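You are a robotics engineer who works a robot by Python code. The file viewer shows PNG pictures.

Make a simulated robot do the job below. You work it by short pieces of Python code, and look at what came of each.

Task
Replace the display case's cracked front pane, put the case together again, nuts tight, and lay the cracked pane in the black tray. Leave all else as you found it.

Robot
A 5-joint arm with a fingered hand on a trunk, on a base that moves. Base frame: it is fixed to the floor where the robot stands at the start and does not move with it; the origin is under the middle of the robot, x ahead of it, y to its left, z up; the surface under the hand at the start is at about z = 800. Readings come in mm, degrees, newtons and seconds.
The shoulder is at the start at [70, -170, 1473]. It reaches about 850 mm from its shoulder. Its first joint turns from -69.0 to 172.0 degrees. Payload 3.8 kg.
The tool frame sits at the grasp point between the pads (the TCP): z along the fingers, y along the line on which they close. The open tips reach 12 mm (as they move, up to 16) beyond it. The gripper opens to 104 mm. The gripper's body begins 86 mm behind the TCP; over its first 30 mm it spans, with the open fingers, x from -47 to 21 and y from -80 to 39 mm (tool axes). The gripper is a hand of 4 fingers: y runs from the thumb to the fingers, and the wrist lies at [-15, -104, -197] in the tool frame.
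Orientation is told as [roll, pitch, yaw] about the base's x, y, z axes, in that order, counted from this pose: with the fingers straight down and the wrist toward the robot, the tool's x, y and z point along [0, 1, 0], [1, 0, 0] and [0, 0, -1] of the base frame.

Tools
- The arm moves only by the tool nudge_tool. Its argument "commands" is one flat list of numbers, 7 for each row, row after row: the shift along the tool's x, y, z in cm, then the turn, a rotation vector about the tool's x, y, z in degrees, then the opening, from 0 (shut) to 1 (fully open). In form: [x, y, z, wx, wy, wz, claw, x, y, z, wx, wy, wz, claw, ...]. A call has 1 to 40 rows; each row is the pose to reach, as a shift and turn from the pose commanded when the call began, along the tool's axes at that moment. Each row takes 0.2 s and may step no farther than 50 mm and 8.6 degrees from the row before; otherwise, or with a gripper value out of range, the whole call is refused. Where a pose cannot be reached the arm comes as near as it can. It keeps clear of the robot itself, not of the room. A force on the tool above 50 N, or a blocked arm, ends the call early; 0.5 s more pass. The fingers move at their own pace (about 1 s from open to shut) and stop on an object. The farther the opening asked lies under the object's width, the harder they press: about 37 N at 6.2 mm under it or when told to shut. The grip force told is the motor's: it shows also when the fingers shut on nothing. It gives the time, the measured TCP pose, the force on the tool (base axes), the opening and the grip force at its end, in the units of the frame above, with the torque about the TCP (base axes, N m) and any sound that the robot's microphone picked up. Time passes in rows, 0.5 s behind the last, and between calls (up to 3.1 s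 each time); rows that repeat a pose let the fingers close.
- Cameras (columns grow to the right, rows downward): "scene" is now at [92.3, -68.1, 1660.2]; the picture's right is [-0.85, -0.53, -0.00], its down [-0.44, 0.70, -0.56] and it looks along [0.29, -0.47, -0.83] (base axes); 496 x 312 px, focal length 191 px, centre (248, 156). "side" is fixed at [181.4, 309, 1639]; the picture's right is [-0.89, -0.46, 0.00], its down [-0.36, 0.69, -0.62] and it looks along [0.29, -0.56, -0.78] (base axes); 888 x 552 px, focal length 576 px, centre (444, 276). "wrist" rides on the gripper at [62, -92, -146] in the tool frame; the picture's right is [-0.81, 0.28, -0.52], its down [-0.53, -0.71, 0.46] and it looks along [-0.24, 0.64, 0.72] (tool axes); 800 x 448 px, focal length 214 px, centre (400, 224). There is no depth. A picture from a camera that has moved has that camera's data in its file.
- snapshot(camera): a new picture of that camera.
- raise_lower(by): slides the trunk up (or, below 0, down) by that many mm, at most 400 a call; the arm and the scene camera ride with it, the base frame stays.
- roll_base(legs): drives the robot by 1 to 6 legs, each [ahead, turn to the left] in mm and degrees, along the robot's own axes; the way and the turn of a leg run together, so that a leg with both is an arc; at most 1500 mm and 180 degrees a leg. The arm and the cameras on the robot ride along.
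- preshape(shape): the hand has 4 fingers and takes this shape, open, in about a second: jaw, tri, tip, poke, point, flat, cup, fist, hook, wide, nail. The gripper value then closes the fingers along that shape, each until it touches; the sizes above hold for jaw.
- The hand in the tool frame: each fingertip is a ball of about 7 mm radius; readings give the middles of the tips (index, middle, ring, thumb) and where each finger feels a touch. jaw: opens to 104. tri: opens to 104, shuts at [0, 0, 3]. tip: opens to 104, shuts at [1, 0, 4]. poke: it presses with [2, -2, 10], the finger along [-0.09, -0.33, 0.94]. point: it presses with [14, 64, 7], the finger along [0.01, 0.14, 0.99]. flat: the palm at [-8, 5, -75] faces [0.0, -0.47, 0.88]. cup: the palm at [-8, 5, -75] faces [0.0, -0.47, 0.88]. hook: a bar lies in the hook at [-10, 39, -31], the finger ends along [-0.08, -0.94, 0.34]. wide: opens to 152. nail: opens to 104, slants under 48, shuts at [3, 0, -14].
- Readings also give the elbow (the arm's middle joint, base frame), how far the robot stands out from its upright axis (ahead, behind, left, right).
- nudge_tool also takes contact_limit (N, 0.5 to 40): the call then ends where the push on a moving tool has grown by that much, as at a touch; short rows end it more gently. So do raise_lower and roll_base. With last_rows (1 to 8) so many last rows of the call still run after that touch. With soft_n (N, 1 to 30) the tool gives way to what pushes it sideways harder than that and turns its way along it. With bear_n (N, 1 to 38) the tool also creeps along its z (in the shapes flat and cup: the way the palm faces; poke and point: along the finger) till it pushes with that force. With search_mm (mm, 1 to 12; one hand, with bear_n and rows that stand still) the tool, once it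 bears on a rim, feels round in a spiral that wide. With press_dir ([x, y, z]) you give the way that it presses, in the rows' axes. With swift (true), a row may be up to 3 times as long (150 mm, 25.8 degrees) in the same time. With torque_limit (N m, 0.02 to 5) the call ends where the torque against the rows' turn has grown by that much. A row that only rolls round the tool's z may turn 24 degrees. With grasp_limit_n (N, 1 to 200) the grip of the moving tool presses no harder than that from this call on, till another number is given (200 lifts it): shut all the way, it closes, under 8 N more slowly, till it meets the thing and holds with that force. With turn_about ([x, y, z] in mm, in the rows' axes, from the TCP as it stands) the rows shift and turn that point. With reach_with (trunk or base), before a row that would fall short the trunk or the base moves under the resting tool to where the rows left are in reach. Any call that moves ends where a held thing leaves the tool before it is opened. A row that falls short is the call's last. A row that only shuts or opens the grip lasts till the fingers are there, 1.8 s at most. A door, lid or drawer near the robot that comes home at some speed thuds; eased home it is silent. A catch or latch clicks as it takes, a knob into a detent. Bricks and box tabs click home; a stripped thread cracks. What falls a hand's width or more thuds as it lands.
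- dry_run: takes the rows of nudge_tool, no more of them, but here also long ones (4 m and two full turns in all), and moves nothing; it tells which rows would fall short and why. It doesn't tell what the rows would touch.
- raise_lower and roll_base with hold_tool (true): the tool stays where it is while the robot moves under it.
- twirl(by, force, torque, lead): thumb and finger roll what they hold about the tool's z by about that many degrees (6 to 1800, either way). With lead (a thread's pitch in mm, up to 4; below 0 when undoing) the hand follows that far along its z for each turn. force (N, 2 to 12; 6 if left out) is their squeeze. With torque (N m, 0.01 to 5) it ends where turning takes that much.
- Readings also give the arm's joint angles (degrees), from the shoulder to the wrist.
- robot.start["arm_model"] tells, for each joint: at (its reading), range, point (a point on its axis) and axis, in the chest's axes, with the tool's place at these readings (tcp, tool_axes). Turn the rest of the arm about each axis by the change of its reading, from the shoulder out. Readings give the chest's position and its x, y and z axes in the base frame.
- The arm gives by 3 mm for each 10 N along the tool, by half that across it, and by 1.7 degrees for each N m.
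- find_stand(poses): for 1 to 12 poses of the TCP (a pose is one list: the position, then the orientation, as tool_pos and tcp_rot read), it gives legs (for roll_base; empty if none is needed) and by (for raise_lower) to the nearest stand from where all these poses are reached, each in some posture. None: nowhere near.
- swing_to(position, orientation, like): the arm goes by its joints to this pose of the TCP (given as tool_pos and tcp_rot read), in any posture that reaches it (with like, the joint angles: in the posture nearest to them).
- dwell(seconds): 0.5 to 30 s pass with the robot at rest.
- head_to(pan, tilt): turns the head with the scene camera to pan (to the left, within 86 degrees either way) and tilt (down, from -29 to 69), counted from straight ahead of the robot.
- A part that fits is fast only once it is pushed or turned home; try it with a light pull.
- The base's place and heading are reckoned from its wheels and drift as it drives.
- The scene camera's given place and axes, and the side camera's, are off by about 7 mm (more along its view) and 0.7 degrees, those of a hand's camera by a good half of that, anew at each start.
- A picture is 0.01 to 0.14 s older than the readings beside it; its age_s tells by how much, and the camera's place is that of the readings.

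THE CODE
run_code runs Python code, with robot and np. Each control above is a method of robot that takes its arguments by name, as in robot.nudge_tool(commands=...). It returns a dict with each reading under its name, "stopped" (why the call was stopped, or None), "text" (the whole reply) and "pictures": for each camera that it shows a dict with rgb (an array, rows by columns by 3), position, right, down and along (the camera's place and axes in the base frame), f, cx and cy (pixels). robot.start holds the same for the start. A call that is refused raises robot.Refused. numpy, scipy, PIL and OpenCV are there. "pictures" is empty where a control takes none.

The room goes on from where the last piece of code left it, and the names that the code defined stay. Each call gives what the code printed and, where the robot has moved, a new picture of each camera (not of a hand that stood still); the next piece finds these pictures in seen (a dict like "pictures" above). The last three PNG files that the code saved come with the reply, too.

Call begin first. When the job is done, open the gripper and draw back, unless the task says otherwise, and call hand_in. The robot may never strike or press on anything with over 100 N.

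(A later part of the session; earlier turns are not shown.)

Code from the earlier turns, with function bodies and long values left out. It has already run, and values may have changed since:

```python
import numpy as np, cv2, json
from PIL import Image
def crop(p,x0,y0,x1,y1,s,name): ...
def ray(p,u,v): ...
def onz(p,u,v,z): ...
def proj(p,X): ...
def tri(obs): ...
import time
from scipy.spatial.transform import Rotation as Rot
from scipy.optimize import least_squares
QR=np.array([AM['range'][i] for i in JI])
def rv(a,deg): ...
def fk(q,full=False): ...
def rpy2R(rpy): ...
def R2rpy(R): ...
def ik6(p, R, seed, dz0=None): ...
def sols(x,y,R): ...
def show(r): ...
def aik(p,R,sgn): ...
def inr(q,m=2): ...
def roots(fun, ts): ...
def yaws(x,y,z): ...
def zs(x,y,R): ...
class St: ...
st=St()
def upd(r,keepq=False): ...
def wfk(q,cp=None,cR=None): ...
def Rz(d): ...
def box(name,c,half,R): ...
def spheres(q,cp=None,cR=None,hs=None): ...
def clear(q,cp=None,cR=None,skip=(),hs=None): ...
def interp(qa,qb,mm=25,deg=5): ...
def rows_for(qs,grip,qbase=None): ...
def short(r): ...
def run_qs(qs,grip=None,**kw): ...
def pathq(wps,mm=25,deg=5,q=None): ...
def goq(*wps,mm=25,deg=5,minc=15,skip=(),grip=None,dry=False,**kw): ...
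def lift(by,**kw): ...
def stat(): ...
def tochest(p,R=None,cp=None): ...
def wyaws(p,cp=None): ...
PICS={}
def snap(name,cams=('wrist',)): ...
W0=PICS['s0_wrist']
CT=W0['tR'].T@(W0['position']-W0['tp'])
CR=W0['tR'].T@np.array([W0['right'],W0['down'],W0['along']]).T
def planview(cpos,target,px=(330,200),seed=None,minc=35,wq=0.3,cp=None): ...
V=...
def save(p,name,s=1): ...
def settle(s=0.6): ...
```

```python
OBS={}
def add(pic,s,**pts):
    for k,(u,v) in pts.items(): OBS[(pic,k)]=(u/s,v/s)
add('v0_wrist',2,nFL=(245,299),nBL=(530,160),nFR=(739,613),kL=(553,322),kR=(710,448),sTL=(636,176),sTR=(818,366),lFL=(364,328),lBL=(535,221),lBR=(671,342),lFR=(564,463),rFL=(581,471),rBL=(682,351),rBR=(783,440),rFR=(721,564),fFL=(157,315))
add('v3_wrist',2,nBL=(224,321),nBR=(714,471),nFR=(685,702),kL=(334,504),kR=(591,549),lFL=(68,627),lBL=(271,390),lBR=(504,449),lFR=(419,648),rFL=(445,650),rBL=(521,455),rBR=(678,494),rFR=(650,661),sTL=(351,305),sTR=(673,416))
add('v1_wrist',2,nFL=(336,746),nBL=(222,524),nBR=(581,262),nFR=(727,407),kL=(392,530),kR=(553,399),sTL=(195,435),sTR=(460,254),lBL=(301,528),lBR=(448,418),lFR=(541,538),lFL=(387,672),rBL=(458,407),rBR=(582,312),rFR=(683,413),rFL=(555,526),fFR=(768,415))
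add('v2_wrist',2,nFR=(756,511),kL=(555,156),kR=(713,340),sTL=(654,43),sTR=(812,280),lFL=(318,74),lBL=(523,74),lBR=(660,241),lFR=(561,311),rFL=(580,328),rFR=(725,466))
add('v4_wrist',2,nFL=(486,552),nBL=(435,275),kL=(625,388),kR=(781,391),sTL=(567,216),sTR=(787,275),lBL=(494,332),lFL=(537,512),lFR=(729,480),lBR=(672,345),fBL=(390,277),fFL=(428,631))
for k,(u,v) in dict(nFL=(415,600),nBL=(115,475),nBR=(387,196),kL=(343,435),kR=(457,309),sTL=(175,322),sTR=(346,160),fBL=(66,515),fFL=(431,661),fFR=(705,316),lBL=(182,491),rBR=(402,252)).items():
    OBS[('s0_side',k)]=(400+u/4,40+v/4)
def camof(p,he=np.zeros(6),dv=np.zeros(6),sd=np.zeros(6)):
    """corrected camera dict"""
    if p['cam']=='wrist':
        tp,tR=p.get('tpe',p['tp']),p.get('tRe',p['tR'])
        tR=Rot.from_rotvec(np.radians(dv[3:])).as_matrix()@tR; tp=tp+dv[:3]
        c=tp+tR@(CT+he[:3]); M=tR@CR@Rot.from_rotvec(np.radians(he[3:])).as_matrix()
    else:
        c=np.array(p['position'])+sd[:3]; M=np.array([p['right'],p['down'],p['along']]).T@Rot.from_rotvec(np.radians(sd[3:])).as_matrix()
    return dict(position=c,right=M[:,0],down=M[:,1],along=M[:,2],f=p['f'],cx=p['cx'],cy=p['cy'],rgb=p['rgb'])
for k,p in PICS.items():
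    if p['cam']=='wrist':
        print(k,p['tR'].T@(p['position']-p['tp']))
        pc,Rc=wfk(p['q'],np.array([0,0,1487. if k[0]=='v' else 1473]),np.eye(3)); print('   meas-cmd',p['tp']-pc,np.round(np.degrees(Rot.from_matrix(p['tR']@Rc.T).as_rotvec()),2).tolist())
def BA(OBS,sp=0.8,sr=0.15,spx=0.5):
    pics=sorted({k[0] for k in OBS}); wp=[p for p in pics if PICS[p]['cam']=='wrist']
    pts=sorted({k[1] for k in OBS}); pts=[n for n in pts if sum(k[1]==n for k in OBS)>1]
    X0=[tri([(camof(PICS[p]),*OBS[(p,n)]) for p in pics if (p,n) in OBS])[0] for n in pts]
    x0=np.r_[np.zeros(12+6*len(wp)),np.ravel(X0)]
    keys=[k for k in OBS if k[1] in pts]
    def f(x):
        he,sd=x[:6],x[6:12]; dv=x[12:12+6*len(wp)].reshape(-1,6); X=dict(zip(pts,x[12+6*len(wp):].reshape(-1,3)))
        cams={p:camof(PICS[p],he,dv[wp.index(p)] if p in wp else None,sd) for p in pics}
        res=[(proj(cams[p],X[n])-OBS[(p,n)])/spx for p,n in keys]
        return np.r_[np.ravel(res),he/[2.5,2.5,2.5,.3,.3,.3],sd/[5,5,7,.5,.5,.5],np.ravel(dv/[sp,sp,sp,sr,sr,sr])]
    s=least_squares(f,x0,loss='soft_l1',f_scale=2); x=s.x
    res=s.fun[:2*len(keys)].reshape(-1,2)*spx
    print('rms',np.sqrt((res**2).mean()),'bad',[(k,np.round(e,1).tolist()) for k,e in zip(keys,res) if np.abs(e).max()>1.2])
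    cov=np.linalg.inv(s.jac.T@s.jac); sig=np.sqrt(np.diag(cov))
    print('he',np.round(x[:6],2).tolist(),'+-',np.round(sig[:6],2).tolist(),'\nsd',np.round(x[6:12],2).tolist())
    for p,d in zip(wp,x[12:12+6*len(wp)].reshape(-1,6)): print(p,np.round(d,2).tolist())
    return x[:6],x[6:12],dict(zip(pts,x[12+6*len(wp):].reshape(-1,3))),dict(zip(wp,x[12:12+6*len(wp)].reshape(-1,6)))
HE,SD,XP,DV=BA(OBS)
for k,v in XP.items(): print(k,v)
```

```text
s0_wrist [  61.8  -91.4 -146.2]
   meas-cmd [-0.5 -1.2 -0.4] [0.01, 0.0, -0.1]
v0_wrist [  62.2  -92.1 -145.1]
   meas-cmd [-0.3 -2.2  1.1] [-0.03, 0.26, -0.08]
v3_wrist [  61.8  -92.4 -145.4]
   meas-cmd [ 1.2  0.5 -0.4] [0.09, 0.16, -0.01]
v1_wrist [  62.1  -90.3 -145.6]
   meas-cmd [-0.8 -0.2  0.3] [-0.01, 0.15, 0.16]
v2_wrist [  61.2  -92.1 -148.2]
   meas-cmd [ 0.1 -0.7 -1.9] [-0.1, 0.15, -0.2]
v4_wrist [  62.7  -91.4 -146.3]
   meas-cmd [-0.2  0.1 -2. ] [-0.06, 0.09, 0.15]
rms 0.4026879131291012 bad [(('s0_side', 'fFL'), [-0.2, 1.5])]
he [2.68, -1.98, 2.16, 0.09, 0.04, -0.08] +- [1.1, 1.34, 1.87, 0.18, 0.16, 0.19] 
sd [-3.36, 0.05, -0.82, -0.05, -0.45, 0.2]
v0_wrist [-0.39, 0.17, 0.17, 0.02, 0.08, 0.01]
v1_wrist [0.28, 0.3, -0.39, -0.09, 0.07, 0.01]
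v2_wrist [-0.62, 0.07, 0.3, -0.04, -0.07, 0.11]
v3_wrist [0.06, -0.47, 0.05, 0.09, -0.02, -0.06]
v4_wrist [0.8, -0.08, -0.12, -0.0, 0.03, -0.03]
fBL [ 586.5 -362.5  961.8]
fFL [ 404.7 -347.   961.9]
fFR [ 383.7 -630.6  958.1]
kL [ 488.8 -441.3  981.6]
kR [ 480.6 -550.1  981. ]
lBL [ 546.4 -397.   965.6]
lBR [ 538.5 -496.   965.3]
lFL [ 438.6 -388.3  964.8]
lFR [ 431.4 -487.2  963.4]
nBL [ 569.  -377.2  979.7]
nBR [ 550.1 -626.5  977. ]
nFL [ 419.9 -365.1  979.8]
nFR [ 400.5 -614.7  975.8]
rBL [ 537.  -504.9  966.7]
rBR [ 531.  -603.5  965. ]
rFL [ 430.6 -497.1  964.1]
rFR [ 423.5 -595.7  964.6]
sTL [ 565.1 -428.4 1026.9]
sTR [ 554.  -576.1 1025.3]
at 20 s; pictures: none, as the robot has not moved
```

```python
CT=np.array([62.,-92,-146])
Ms=[p['tR'].T@np.array([p['right'],p['down'],p['along']]).T for p in PICS.values() if p['cam']=='wrist']
CR=Rot.from_matrix(Ms).mean().as_matrix()
print([np.round(np.degrees(Rot.from_matrix(CR.T@M).as_rotvec()),2).tolist() for M in Ms])
def src(p,mode):
    if mode=='meas': return p['tp'],p['tR']
    if mode=='cam':
        R=Rot.from_matrix(np.array([p['right'],p['down'],p['along']]).T@CR.T).as_matrix(); return p['position']-R@CT,R
    if mode=='cmd': return wfk(p['q'],np.array([0,0,1487.]),np.eye(3))
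for mode in ('meas','cam','cmd'):
    for k,p in PICS.items():
        if p['cam']=='wrist': p['tpe'],p['tRe']=src(p,mode)
    print('---',mode); HE,SD,XP,DV=BA(OBS,sp=1.5,sr=0.3)
    print([ (k,XP[k]) for k in ('nFL','nBL','nFR','nBR')])
def crop(p,x0,y0,x1,y1,s,name=None,gain=1):
    im=p['rgb'] if isinstance(p,dict) else p
    c=cv2.resize(im[y0:y1,x0:x1],None,fx=s,fy=s,interpolation=cv2.INTER_CUBIC)
    if gain!=1: c=(255*(c/255.)**(1/gain)).astype(np.uint8)
    if name: Image.fromarray(c).save(name)
    return c
crop(PICS['v1_wrist'],80,110,400,400,4,'a.png',1.5)
crop(PICS['v2_wrist'],0,0,420,320,3,'b.png',1.5)
```

```text
[[-0.01, -0.01, -0.01], [0.09, 0.04, 0.1], [0.03, 0.0, 0.06], [-0.03, -0.09, -0.03], [-0.04, 0.04, -0.0], [-0.04, 0.03, -0.12]]
--- meas
rms 0.39460084796668693 bad [(('s0_side', 'fFL'), [-0.2, 1.4])]
he [2.1, -1.33, 1.17, -0.01, 0.01, -0.06] +- [1.42, 1.61, 2.01, 0.21, 0.2, 0.23] 
sd [-2.75, -0.01, -0.56, -0.04, -0.4, 0.26]
v0_wrist [-0.5, 0.26, 0.23, 0.03, 0.19, 0.01]
v1_wrist [0.58, 0.48, -0.11, -0.17, 0.11, -0.03]
v2_wrist [-0.94, 0.12, 0.29, -0.1, -0.13, 0.14]
v3_wrist [0.03, -0.81, -0.38, 0.19, -0.01, -0.05]
v4_wrist [1.09, -0.07, -0.01, -0.06, 0.09, -0.08]
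[('nFL', array([ 419.7, -365.3,  980.4])), ('nBL', array([ 568.7, -377.6,  980.2])), ('nFR', array([ 400. , -614.9,  976.5])), ('nBR', array([ 549.4, -626.8,  977.5]))]
--- cam
rms 0.3965673351605491 bad [(('s0_side', 'fFL'), [-0.2, 1.4])]
he [1.76, -1.67, 1.24, -0.02, -0.0, -0.06] +- [1.42, 1.64, 2.03, 0.21, 0.2, 0.23] 
sd [-2.5, -0.68, -1.14, -0.03, -0.37, 0.26]
v0_wrist [-0.54, 0.08, 0.9, 0.01, 0.24, 0.04]
v1_wrist [0.03, 0.89, 0.42, -0.19, 0.1, -0.06]
v2_wrist [-0.26, 0.44, -1.49, -0.14, -0.08, 0.15]
v3_wrist [0.37, -0.9, 0.03, 0.2, -0.03, -0.02]
v4_wrist [0.62, -0.45, 0.07, -0.04, 0.04, -0.13]
[('nFL', array([ 419.3, -365.7,  980.7])), ('nBL', array([ 568.1, -378. ,  980.6])), ('nFR', array([ 399.6, -614.9,  977.1])), ('nBR', array([ 548.6, -626.7,  978. ]))]
--- cmd
rms 0.39746588336091615 bad [(('s0_side', 'fFL'), [-0.2, 1.4])]
he [1.56, -2.21, 0.98, -0.12, -0.03, -0.07] +- [1.41, 1.67, 2.02, 0.21, 0.2, 0.23] 
sd [-2.62, -1.14, -1.03, -0.02, -0.37, 0.34]
v0_wrist [-0.96, -0.89, 1.52, 0.06, 0.22, -0.06]
v1_wrist [-0.12, 0.48, 0.11, -0.21, 0.1, 0.05]
v2_wrist [-0.43, 0.44, -0.63, -0.13, -0.1, 0.01]
v3_wrist [0.81, 0.28, -0.33, 0.32, -0.08, -0.08]
v4_wrist [0.95, -0.22, -0.48, -0.11, 0.14, 0.03]
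[('nFL', array([ 418.5, -365. ,  981.9])), ('nBL', array([ 567. , -377.4,  982. ])), ('nFR', array([ 398.6, -613.7,  978.1])), ('nBR', array([ 547.3, -625.6,  979.3]))]
at 20 s; pictures: a.png, b.png
```

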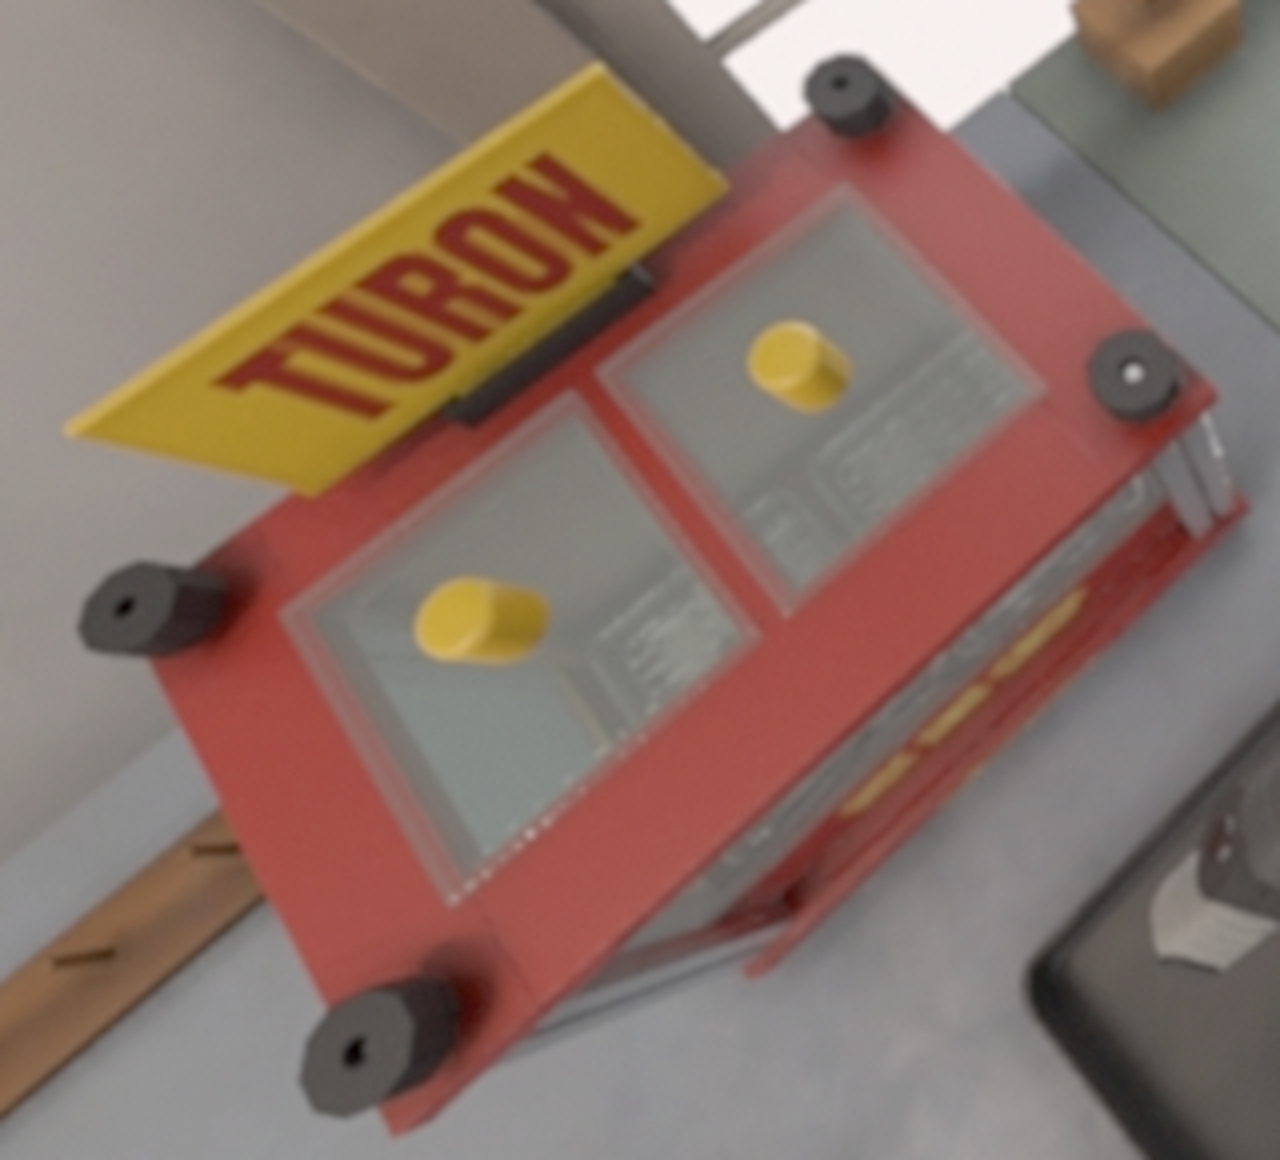

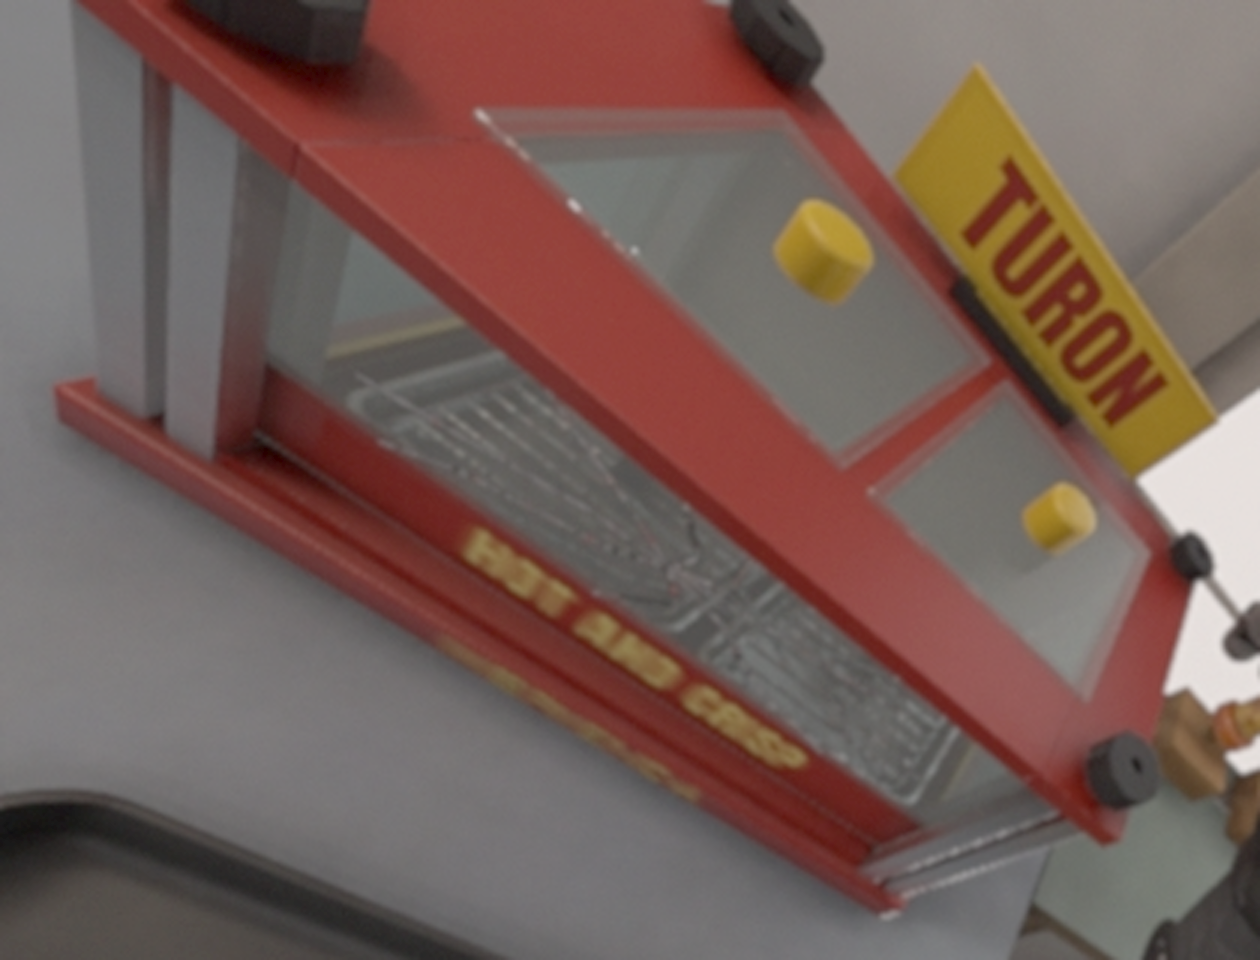

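```python
from scipy.ndimage import map_coordinates, gaussian_filter, gaussian_filter1d
def prep(p):
    if '_f' not in p: p['_f']=[np.ascontiguousarray(p['rgb'][:,:,c]).astype(np.float32) for c in range(3)]
    return p['_f']
def edgesearch(p,uv,nrm,k=3,tw=1.5,sign=None,sig=0.7):
    """uv,nrm: N x 2 (continuous pixel coords). returns offset along the normal and strength"""
    F=prep(p); s=np.arange(-k-2,k+2.01,0.25); tg=np.c_[-nrm[:,1],nrm[:,0]]
    prof=0
    for t in np.linspace(-tw,tw,3):
        X=uv[:,None,:]+nrm[:,None,:]*s[None,:,None]+tg[:,None,:]*t-0.5
        prof=prof+np.stack([map_coordinates(f,[X[...,1],X[...,0]],order=1,mode='nearest') for f in F],-1)/3
    g=gaussian_filter1d(prof,sig*4,axis=1,order=1,mode='nearest')*4
    m=np.linalg.norm(g,axis=2) if sign is None else np.maximum(g@np.array(sign,float)/np.linalg.norm(sign),0)
    m2=m.copy(); m2[:,:8]=0; m2[:,-8:]=0
    i=m2.argmax(1); i=np.clip(i,1,len(s)-2); a=np.arange(len(i))
    y0,y1,y2=m[a,i-1],m[a,i],m[a,i+1]; den=y0-2*y1+y2
    ok=(y1>=y0)&(y1>=y2)&(den<0)
    off=s[i]+np.where(ok,0.25*0.5*(y0-y2)/np.where(ok,den,1),0)
    return off,np.where(ok,y1,0)
def linetest(p,a,b,n=15,k=4):
    a=np.array(a,float);b=np.array(b,float);t=np.linspace(0.03,0.97,n);uv=a+(b-a)*t[:,None];d=(b-a)/np.linalg.norm(b-a)
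    off,s=edgesearch(p,uv,np.tile([-d[1],d[0]],(n,1)),k); print(np.round(off-np.polyval(np.polyfit(t,off,1),t),2).tolist())
linetest(PICS['v3_wrist'],(0,377),(330,368))
linetest(PICS['v1_wrist'],(0,7),(185,145))
linetest(PICS['v1_wrist'],(159,0),(258,122))
linetest(PICS['v0_wrist'],(655,0),(410,172))
linetest(PICS['v4_wrist'],(472,0),(508,134)) 
linetest(PICS['v4_wrist'],(0,166),(195,175))
linetest(PICS['v2_wrist'],(22,143),(292,304))
linetest(PICS['s0_side'],(100,495),(415,170))
```

```text
[-0.14, 0.04, -0.04, -0.01, 0.1, 0.01, 0.14, -0.03, 0.1, -0.05, -0.07, 0.01, -0.05, 0.1, -0.1]
[0.79, 0.57, 0.43, 0.25, 0.08, -0.06, -0.35, -0.42, -0.79, -0.78, -1.12, -1.03, -1.55, -1.59, 5.58]
[0.45, -4.96, 0.73, 0.87, 1.01, 1.15, 1.18, 0.9, 0.6, 0.38, 0.08, -0.2, -0.43, -0.75, -1.01]
[-0.02, -0.05, 0.05, -0.0, -0.06, 0.01, 0.03, -0.01, 0.01, 0.07, 0.04, -0.06, 0.1, 0.05, -0.17]
[2.47, -2.02, -2.23, -0.15, -2.99, 2.41, 2.31, 2.25, 2.81, 0.03, -5.95, -0.47, 0.92, 0.17, 0.41]
[-0.01, -0.0, -0.04, 0.14, -0.16, 0.06, 0.12, -0.12, 0.03, 0.04, -0.15, -0.01, 0.15, -0.19, 0.12]
[-0.03, -0.07, -0.0, -0.1, 0.04, 0.01, -0.13, 0.63, 0.19, 0.04, -0.11, -0.88, 0.08, 0.19, 0.14]
[0.12, 0.04, -0.01, -0.15, -0.05, -0.02, 0.0, 0.13, -0.03, -0.08, 0.01, -0.11, 0.0, 0.15, -0.01]
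at 20 s; pictures: none, as the robot has not moved
```

```python
# primitives: ('box',name,center,half,R,opts) / ('cyl',name,center_top,r,h,R,opts)
def Pbox(name,c,h,R=np.eye(3),occ=True,edges=None): return dict(t='box',name=name,c=np.array(c,float),h=np.array(h,float),R=R,occ=occ,edges=edges)
def Pcyl(name,ctop,r,h,R=np.eye(3),occ=True,edges=('top','side')): return dict(t='cyl',name=name,c=np.array(ctop,float),r=r,h=h,R=R,occ=occ,edges=edges)
def xform(prims,p,R):
    out=[]
    for a in prims:
        b=dict(a); b['c']=p+R@a['c']; b['R']=R@a['R']; out.append(b)
    return out
BE={}  # box edges by name: axis and signs
for ax,(i,j) in enumerate([(1,2),(0,2),(0,1)]):
    for si in(-1,1):
        for sj in(-1,1):
            nm={0:'FB',1:'RL',2:'DT'}; BE[nm[i][(si+1)//2]+nm[j][(sj+1)//2]]=(ax,i,si,j,sj)
def samples(prims,cam,ns):
    """returns pts,tangents,labels; ns: dict of counts (filled at first call)"""
    Ps=[];Ts=[];Ls=[]
    for a in prims:
        if a['t']=='box':
            for e,(ax,i,si,j,sj) in BE.items():
                if a['edges'] is not None and e not in a['edges']: continue
                key=(a['name'],e)
                A=np.zeros(3);A[i]=si*a['h'][i];A[j]=sj*a['h'][j];D=np.zeros(3);D[ax]=a['h'][ax]
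                if key not in ns:
                    L=np.linalg.norm(proj(cam,a['c']+a['R']@(A+D))-proj(cam,a['c']+a['R']@(A-D))); ns[key]=int(np.clip(L/6,0,24))
                n=ns[key]
                if n<1: continue
                t=(np.arange(n)+0.5)/n*1.84-0.92
                Ps.append(a['c']+(A+t[:,None]*D)@a['R'].T); Ts.append(np.tile(a['R'][:,ax],(n,1))); Ls+=[key]*n
        else:
            ed=a['edges'] or ()
            for e,dz in (('top',0),('bot',-a['h'])):
                if e in ed:
                    th=np.arange(20)*np.pi/10
                    Ps.append(a['c']+np.c_[a['r']*np.cos(th),a['r']*np.sin(th),np.full(20,dz)]@a['R'].T); Ts.append(np.c_[-np.sin(th),np.cos(th),0*th]@a['R'].T); Ls+=[(a['name'],e)]*20
            if 'side' in ed:
                v=a['R'].T@(cam['position']-a['c']); d=np.hypot(v[0],v[1]); b=np.arctan2(v[1],v[0]); g=np.arccos(min(a['r']/d,1))
                for s_ in(-1,1):
                    th=b+s_*g; zz=-a['h']*np.array([.3,.5,.7])
                    Ps.append(a['c']+np.c_[np.full(3,a['r']*np.cos(th)),np.full(3,a['r']*np.sin(th)),zz]@a['R'].T); Ts.append(np.tile(a['R'][:,2],(3,1))); Ls+=[(a['name'],'side')]*3
    return np.vstack(Ps),np.vstack(Ts),Ls
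def occluded(prims,o,X,eps=0.4):
    D=X-o; L=np.linalg.norm(D,axis=1); D=D/L[:,None]; occ=np.zeros(len(X),bool)
    for a in prims:
        if not a['occ']: continue
        oo=a['R'].T@(o-a['c']); dd=D@a['R']; dd=np.where(np.abs(dd)<1e-9,1e-9,dd)
        if a['t']=='box':
            h=a['h']-eps; t1=(-h-oo)/dd;t2=(h-oo)/dd; tn=np.minimum(t1,t2).max(1); tf=np.maximum(t1,t2).min(1)
        else:
            A=dd[:,0]**2+dd[:,1]**2;B=oo[0]*dd[:,0]+oo[1]*dd[:,1];Cc=oo[0]**2+oo[1]**2-(a['r']-eps)**2; disc=B*B-A*Cc; sq=np.sqrt(np.maximum(disc,0))
            z1=(-eps-oo[2])/dd[:,2];z2=(-a['h']+eps-oo[2])/dd[:,2]
            tn=np.maximum((-B-sq)/A,np.minimum(z1,z2)); tf=np.where(disc>0,np.minimum((-B+sq)/A,np.maximum(z1,z2)),-1e9)
        occ|=(tn<tf)&(tn<L)&(tf>0)
    return occ
def projN(c,X):
    X=X-c['position']; a=X@c['along']; return np.c_[c['cx']+c['f']*(X@c['right'])/a,c['cy']+c['f']*(X@c['down'])/a],a
MASK_OPEN=[(402,208),(455,165),(490,158),(640,192),(720,168),(800,155),(800,448),(625,448),(575,365),(500,285),(440,322),(385,360),(363,352),(375,305),(412,270),(418,235)]
def inmask(p,uv):
    m=np.zeros(len(uv),bool)
    for poly in p.get('mask',[MASK_OPEN] if p['cam']=='wrist' else []):
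        pl=np.array(poly,np.float32); m|=np.array([cv2.pointPolygonTest(pl,(float(u),float(v)),False)>=0 for u,v in uv])
    return m
def measure(p,cam,prims,k=2.5,ns=None,mins=2.5):
    ns={} if ns is None else ns
    X,T,L=samples(prims,cam,ns); uv,a=projN(cam,X); tg=projN(cam,X+T*0.1)[0]-uv; tg/=np.linalg.norm(tg,axis=1)[:,None]+1e-12; nr=np.c_[-tg[:,1],tg[:,0]]
    H,Wd=p['rgb'].shape[:2]
    vis=(a>20)&(uv[:,0]>4)&(uv[:,0]<Wd-4)&(uv[:,1]>4)&(uv[:,1]<H-4)&~occluded(prims,cam['position'],X)
    vis[vis]&=~inmask(p,uv[vis])
    idx=np.where(vis)[0]
    if len(idx)==0: return dict(ns=ns,idx=idx,uv=np.zeros((0,2)),nr=np.zeros((0,2)),L=[],s=np.zeros(0),all=uv[vis])
    off,s=edgesearch(p,uv[idx],nr[idx],k)
    ok=s>mins; i2=idx[ok]
    return dict(ns=ns,idx=i2,uv=uv[i2]+nr[i2]*off[ok,None],nr=nr[i2],L=[L[i] for i in i2],s=s[ok],all=uv[vis])
def resid(m,cam,prims):
    X,_,_=samples(prims,cam,m['ns']); uv,_=projN(cam,X[m['idx']]); return ((uv-m['uv'])*m['nr']).sum(1)
def overlay(p,cam,prims,name=None,roi=None,s=3,m=None,gain=1.4):
    H,Wd=p['rgb'].shape[:2]; x0,y0,x1,y1=roi or (0,0,Wd,H)
    im=np.ascontiguousarray(crop(p,x0,y0,x1,y1,s,None,gain))
    ns={}; samples(prims,cam,ns); ns={k:max(v*2,3) for k,v in ns.items()}
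    X,T,L=samples(prims,cam,ns); uv,a=projN(cam,X); vis=(a>20)&~occluded(prims,cam['position'],X)
    for u,v in uv[vis]:
        if x0<u<x1 and y0<v<y1: cv2.circle(im,(int(((u-x0)*s-.5)*16),int(((v-y0)*s-.5)*16)),18,(0,255,255),-1,cv2.LINE_AA,4)
    if name: Image.fromarray(im).save(name)
    return im
G=dict(cx=484.3,cy=-496.2,yaw=-4.4,z0=800,hx=91.5,hy=141.5,zt=962,ft=8,bhx=91.5,bhy=141.5,bz=812,nx=75,ny=125,nr=14,nz=978,lx=54,ly=54.6,lhy=49.8,lz=965,kr=9.5,kz=981.5,sx=76,shy=74,st=1026,sb=972)
def case_prims(g,nuts=('FL','BL','FR','BR'),lids=('L','R'),sign=True,frame=True):
    o=[Pbox('base',[0,0,(g['bz']+g['z0'])/2],[g['bhx'],g['bhy'],(g['bz']-g['z0'])/2],edges=('FD','LD','RD','BD','LT','RT','BT','FL','FR','BL')),
       Pbox('core',[0,0,(g['bz']+g['zt']-g['ft'])/2],[g['hx']-30,g['hy']-30,(g['zt']-g['ft']-g['bz'])/2],edges=())]
    for a in(-1,1):
        for b in(-1,1): o.append(Pbox('post',[a*g['nx'],b*g['ny'],(g['bz']+g['zt']-g['ft'])/2],[13,13,(g['zt']-g['ft']-g['bz'])/2],edges=()))
    if frame: o.append(Pbox('frame',[0,0,g['zt']-g['ft']/2],[g['hx'],g['hy'],g['ft']/2],edges=('FD','LD','RD','BT','LT','RT','FL','FR','BL')))
    for n in nuts: o.append(Pcyl('n'+n,[g['nx']*(1 if n[0]=='B' else -1),g['ny']*(1 if n[1]=='L' else -1),g['nz']],g['nr'],g['nz']-g['zt']))
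    for n in lids:
        s_=1 if n=='L' else -1
        o.append(Pbox('lid'+n,[0,s_*g['ly'],g['lz']-.01],[g['lx'],g['lhy'],.01],occ=False,edges=('BT','LT','RT','FT')))
        o.append(Pcyl('k'+n,[0,s_*g['ly'],g['kz']],g['kr'],g['kz']-g['lz']))
    if sign: o.append(Pbox('sign',[g['sx'],0,(g['st']+g['sb'])/2],[2,g['shy'],(g['st']-g['sb'])/2],edges=('BT','FD','BL','FR')))
    return xform(o,np.array([g['cx'],g['cy'],0]),Rz(g['yaw']))
for k,p in PICS.items():
    if p['cam']=='wrist':
        a=src(p,'meas');b=src(p,'cam'); p['tpe']=(a[0]+b[0])/2; p['tRe']=Rot.from_matrix([a[1],b[1]]).mean().as_matrix()
HE,SD,XP,DV=BA(OBS,sp=1,sr=0.15)
overlay(PICS['v2_wrist'],camof(PICS['v2_wrist'],HE,DV['v2_wrist']),case_prims(G),'a.png',(0,0,420,320),3)
overlay(PICS['v4_wrist'],camof(PICS['v4_wrist'],HE,DV['v4_wrist']),case_prims(G),'b.png',(180,90,460,370),4)
overlay(PICS['s0_side'],camof(PICS['s0_side'],sd=SD),case_prims(G),'c.png',(400,70,600,280),5)
```

```text
rms 0.4028195797773197 bad [(('s0_side', 'fFL'), [-0.2, 1.4])]
he [2.29, -1.59, 1.74, 0.05, 0.03, -0.08] +- [1.18, 1.41, 1.92, 0.18, 0.16, 0.2] 
sd [-2.99, -0.45, -1.0, -0.04, -0.42, 0.23]
v0_wrist [-0.51, 0.13, 0.49, 0.01, 0.08, 0.02]
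v1_wrist [0.14, 0.53, -0.2, -0.08, 0.06, -0.0]
v2_wrist [-0.42, 0.26, -0.44, -0.07, -0.05, 0.1]
v3_wrist [0.21, -0.56, 0.23, 0.11, -0.02, -0.05]
v4_wrist [0.71, -0.34, -0.05, 0.0, 0.02, -0.06]
at 20 s; pictures: a.png, b.png, c.png
```

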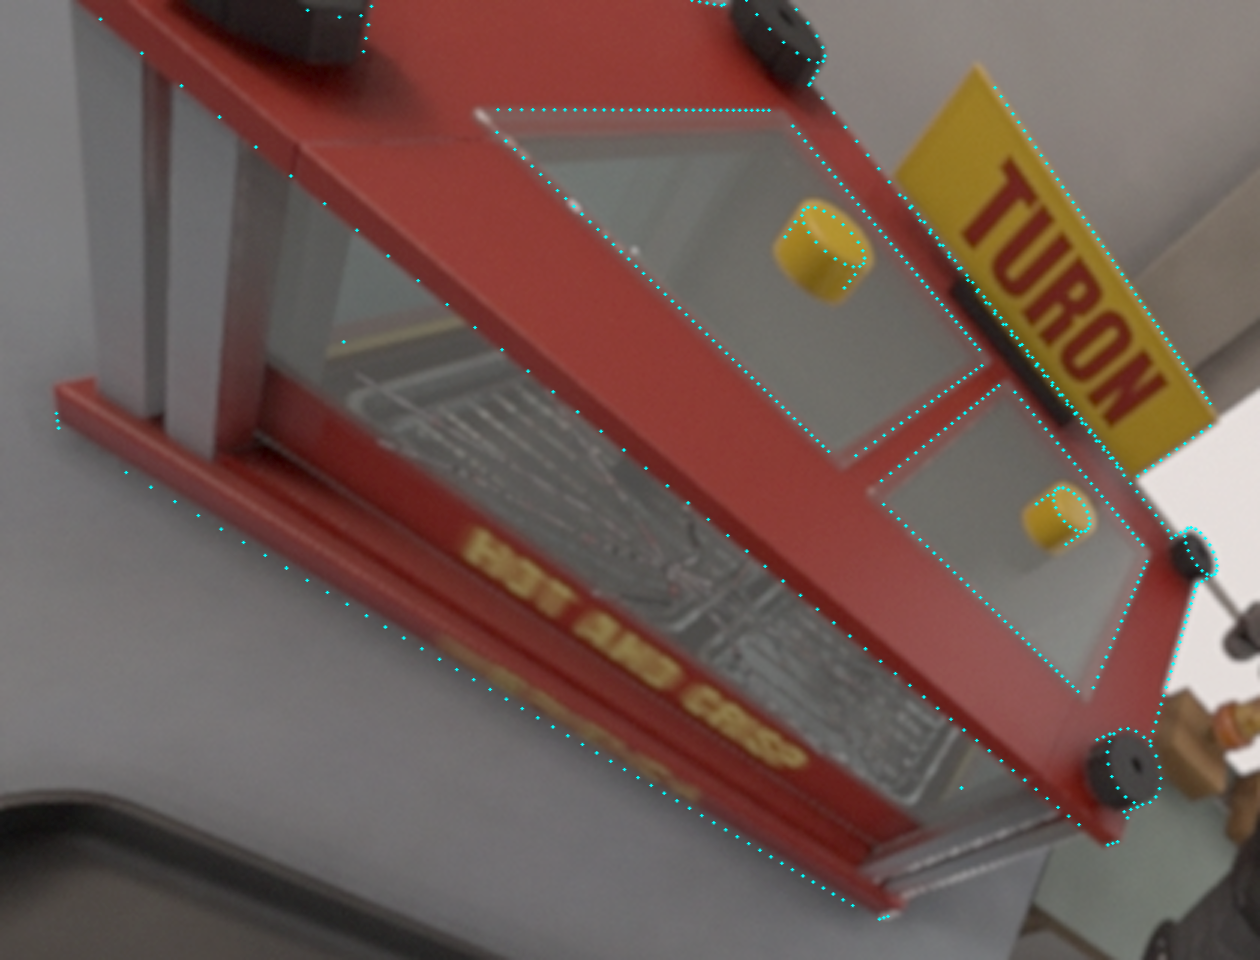

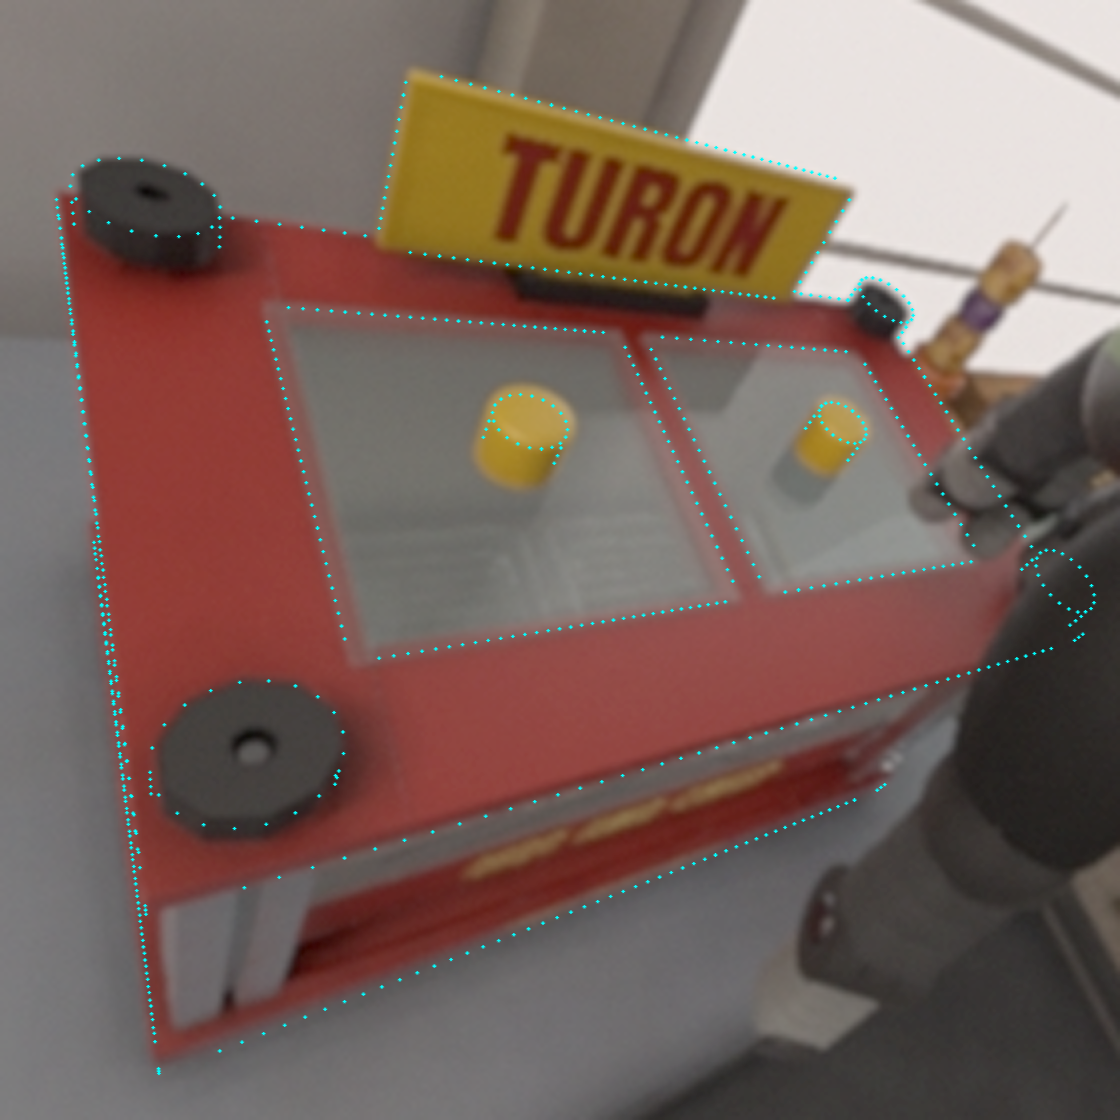

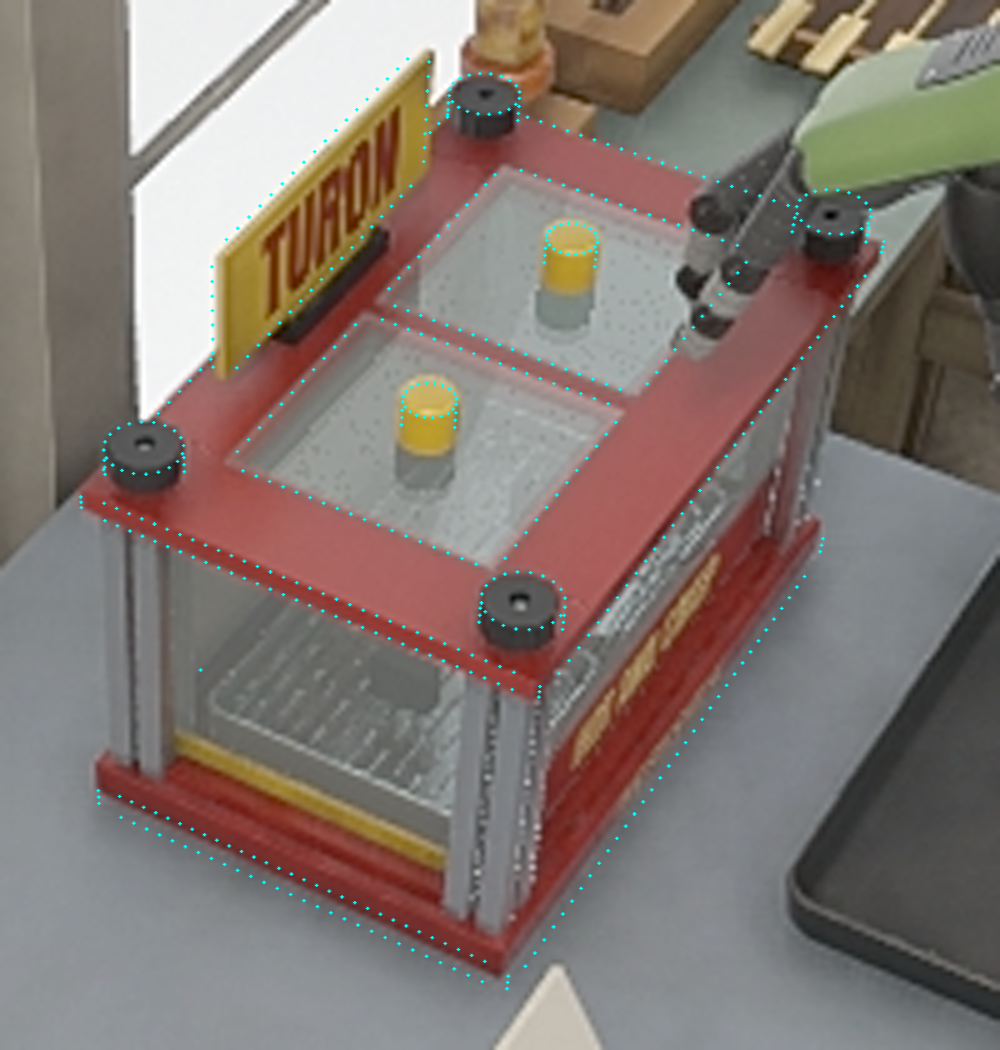

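```python
HEP=np.array([2.5,2.5,2.5,.3,.3,.3]); SDP=np.array([5,5,7,.5,.5,.5])
def fit(views,g,free,fhe=False,fsd=False,fdv=True,ks=(4,2.5,1.5,1.5),sp=0.6,sr=0.1,spx=0.6,pri=None,verbose=True,extra=None):
    """views: {pic name: prims(g)}; free: list of keys of g. Updates HE,SD,DV globals if asked."""
    global HE,SD
    g=dict(g); g0=dict(g); names=list(views); wp=[n for n in names if PICS[n]['cam']=='wrist'] if fdv else []
    nf=len(free); x=np.r_[[g[k] for k in free],HE,SD,np.ravel([DV.get(n,np.zeros(6)) if fhe else np.zeros(6) for n in wp])]
    act=list(range(nf))+(list(range(nf,nf+6)) if fhe else [])+(list(range(nf+6,nf+12)) if fsd else [])+list(range(nf+12,len(x)))
    def un(x,n):
        gg=dict(g); gg.update(zip(free,x[:nf])); dv=x[nf+12+6*wp.index(n):][:6] if n in wp else np.zeros(6)
        p=PICS[n]
        return camof(p,x[nf:nf+6],dv,x[nf+6:nf+12] if p['cam']=='side' else np.zeros(6)),views[n](gg)
    pw=np.r_[[1/(pri or {}).get(k,50.) for k in free],1/HEP,1/SDP,np.tile(1/np.array([sp]*3+[sr]*3),len(wp))]
    xp=np.r_[[g0[k] for k in free],np.zeros(len(x)-nf)]
    for k in ks:
        Ms={n:measure(PICS[n],*un(x,n),k) for n in names}
        Js={};Rs={}
        for n in names:
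            r0=resid(Ms[n],*un(x,n)); J=np.zeros((len(r0),len(x)))
            cols=[i for i in act if i<nf or (i<nf+6 and PICS[n]['cam']=='wrist') or (nf+6<=i<nf+12 and PICS[n]['cam']=='side') or (n in wp and 0<=i-nf-12-6*wp.index(n)<6)]
            for i in cols:
                xx=x.copy(); xx[i]+=0.02; J[:,i]=(resid(Ms[n],*un(xx,n))-r0)/0.02
            Js[n]=J;Rs[n]=r0
        J=np.vstack([Js[n] for n in names])[:,act]; r0=np.concatenate([Rs[n] for n in names]); d=np.zeros(len(act))
        for it in range(12):
            e=r0+J@d; c=max(0.5,k/2.5*(1-it/12)); w=1/(1+(e/c)**2)/spx**2
            Hh=J.T@(J*w[:,None])+np.diag(pw[act]**2)
            d=np.linalg.solve(Hh,-J.T@(w*r0)-pw[act]**2*(x-xp)[act])
        x[act]+=d
    sig=np.zeros(len(x)); sig[act]=np.sqrt(np.diag(np.linalg.inv(Hh)))
    g.update(zip(free,map(float,x[:nf])))
    if fhe: HE=x[nf:nf+6].copy()
    if fsd: SD=x[nf+6:nf+12].copy()
    for i,n in enumerate(wp): DV[n]=x[nf+12+6*i:][:6].copy()
    st.fitcov=np.linalg.inv(Hh)[:nf,:nf]; st.Ms=Ms; st.E={n:resid(Ms[n],*un(x,n)) for n in names}
    if verbose:
        print(' '.join(f'{k}={g[k]:.2f}({s:.2f})' for k,s in zip(free,sig)))
        if fhe: print('HE',np.round(HE,2).tolist(),np.round(sig[nf:nf+6],2).tolist())
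        if fsd: print('SD',np.round(SD,2).tolist(),np.round(sig[nf+6:nf+12],2).tolist())
        for n in names: print('  ',n,len(st.E[n]),'/',len(Ms[n]['all']),'med %.2f'%np.median(np.abs(st.E[n])) if len(st.E[n]) else '',np.round(DV[n],2).tolist() if n in wp else '')
    return g
def cam(n):
    p=PICS[n]; return camof(p,HE,DV.get(n,np.zeros(6)),SD if p['cam']=='side' else np.zeros(6))
G.update(z0=807,bz=820,kr=11,nr=13.5,nz=977,kz=982)
views={n:case_prims for n in ['s0_wrist','v0_wrist','v1_wrist','v2_wrist','v3_wrist','v4_wrist','v3_side']}
t=time.time()
G=fit(views,G,list(G),fhe=True,fsd=True); print(time.time()-t)
overlay(PICS['v2_wrist'],cam('v2_wrist'),case_prims(G),'a.png',(0,0,420,320),3)
overlay(PICS['v1_wrist'],cam('v1_wrist'),case_prims(G),'b.png',(80,110,400,400),4)
overlay(PICS['v3_side'],cam('v3_side'),case_prims(G),'c.png',(400,70,600,280),5)
```

```text
cx=485.39(0.81) cy=-497.15(0.53) yaw=-4.27(0.11) z0=803.15(1.34) hx=91.54(0.26) hy=141.10(0.38) zt=961.32(1.07) ft=8.81(0.26) bhx=89.82(0.33) bhy=141.05(0.42) bz=804.05(1.37) nx=74.78(0.21) ny=124.50(0.33) nr=13.23(0.05) nz=977.35(1.06) lx=55.29(0.16) ly=54.15(0.15) lhy=50.18(0.14) lz=964.50(1.06) kr=10.82(0.06) kz=982.39(1.06) sx=74.89(0.29) shy=74.07(0.26) st=1025.56(1.07) sb=971.42(1.09)
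HE [2.68, -1.19, 4.15, 0.37, 0.28, -0.3] [0.57, 0.79, 1.17, 0.08, 0.07, 0.09]
SD [-5.49, 0.61, 6.32, -0.31, -0.43, -0.39] [2.45, 2.43, 2.66, 0.09, 0.12, 0.11]
   s0_wrist 202 / 207 med 0.23 [0.34, 0.16, -0.14, 0.03, -0.04, 0.08]
   v0_wrist 368 / 385 med 0.18 [0.17, -0.44, -0.72, -0.03, 0.04, 0.04]
   v1_wrist 394 / 414 med 0.22 [0.25, 0.35, 0.19, -0.1, -0.05, -0.02]
   v2_wrist 355 / 372 med 0.30 [-0.29, 0.16, -0.65, 0.0, -0.07, -0.05]
   v3_wrist 369 / 387 med 0.20 [-0.1, -0.1, 0.39, -0.01, 0.05, -0.06]
   v4_wrist 391 / 411 med 0.24 [-0.28, -0.14, 0.88, 0.02, 0.06, -0.02]
   v3_side 337 / 353 med 0.22 
5.485326528549194
at 20 s; pictures: a.png, b.png, c.png
```

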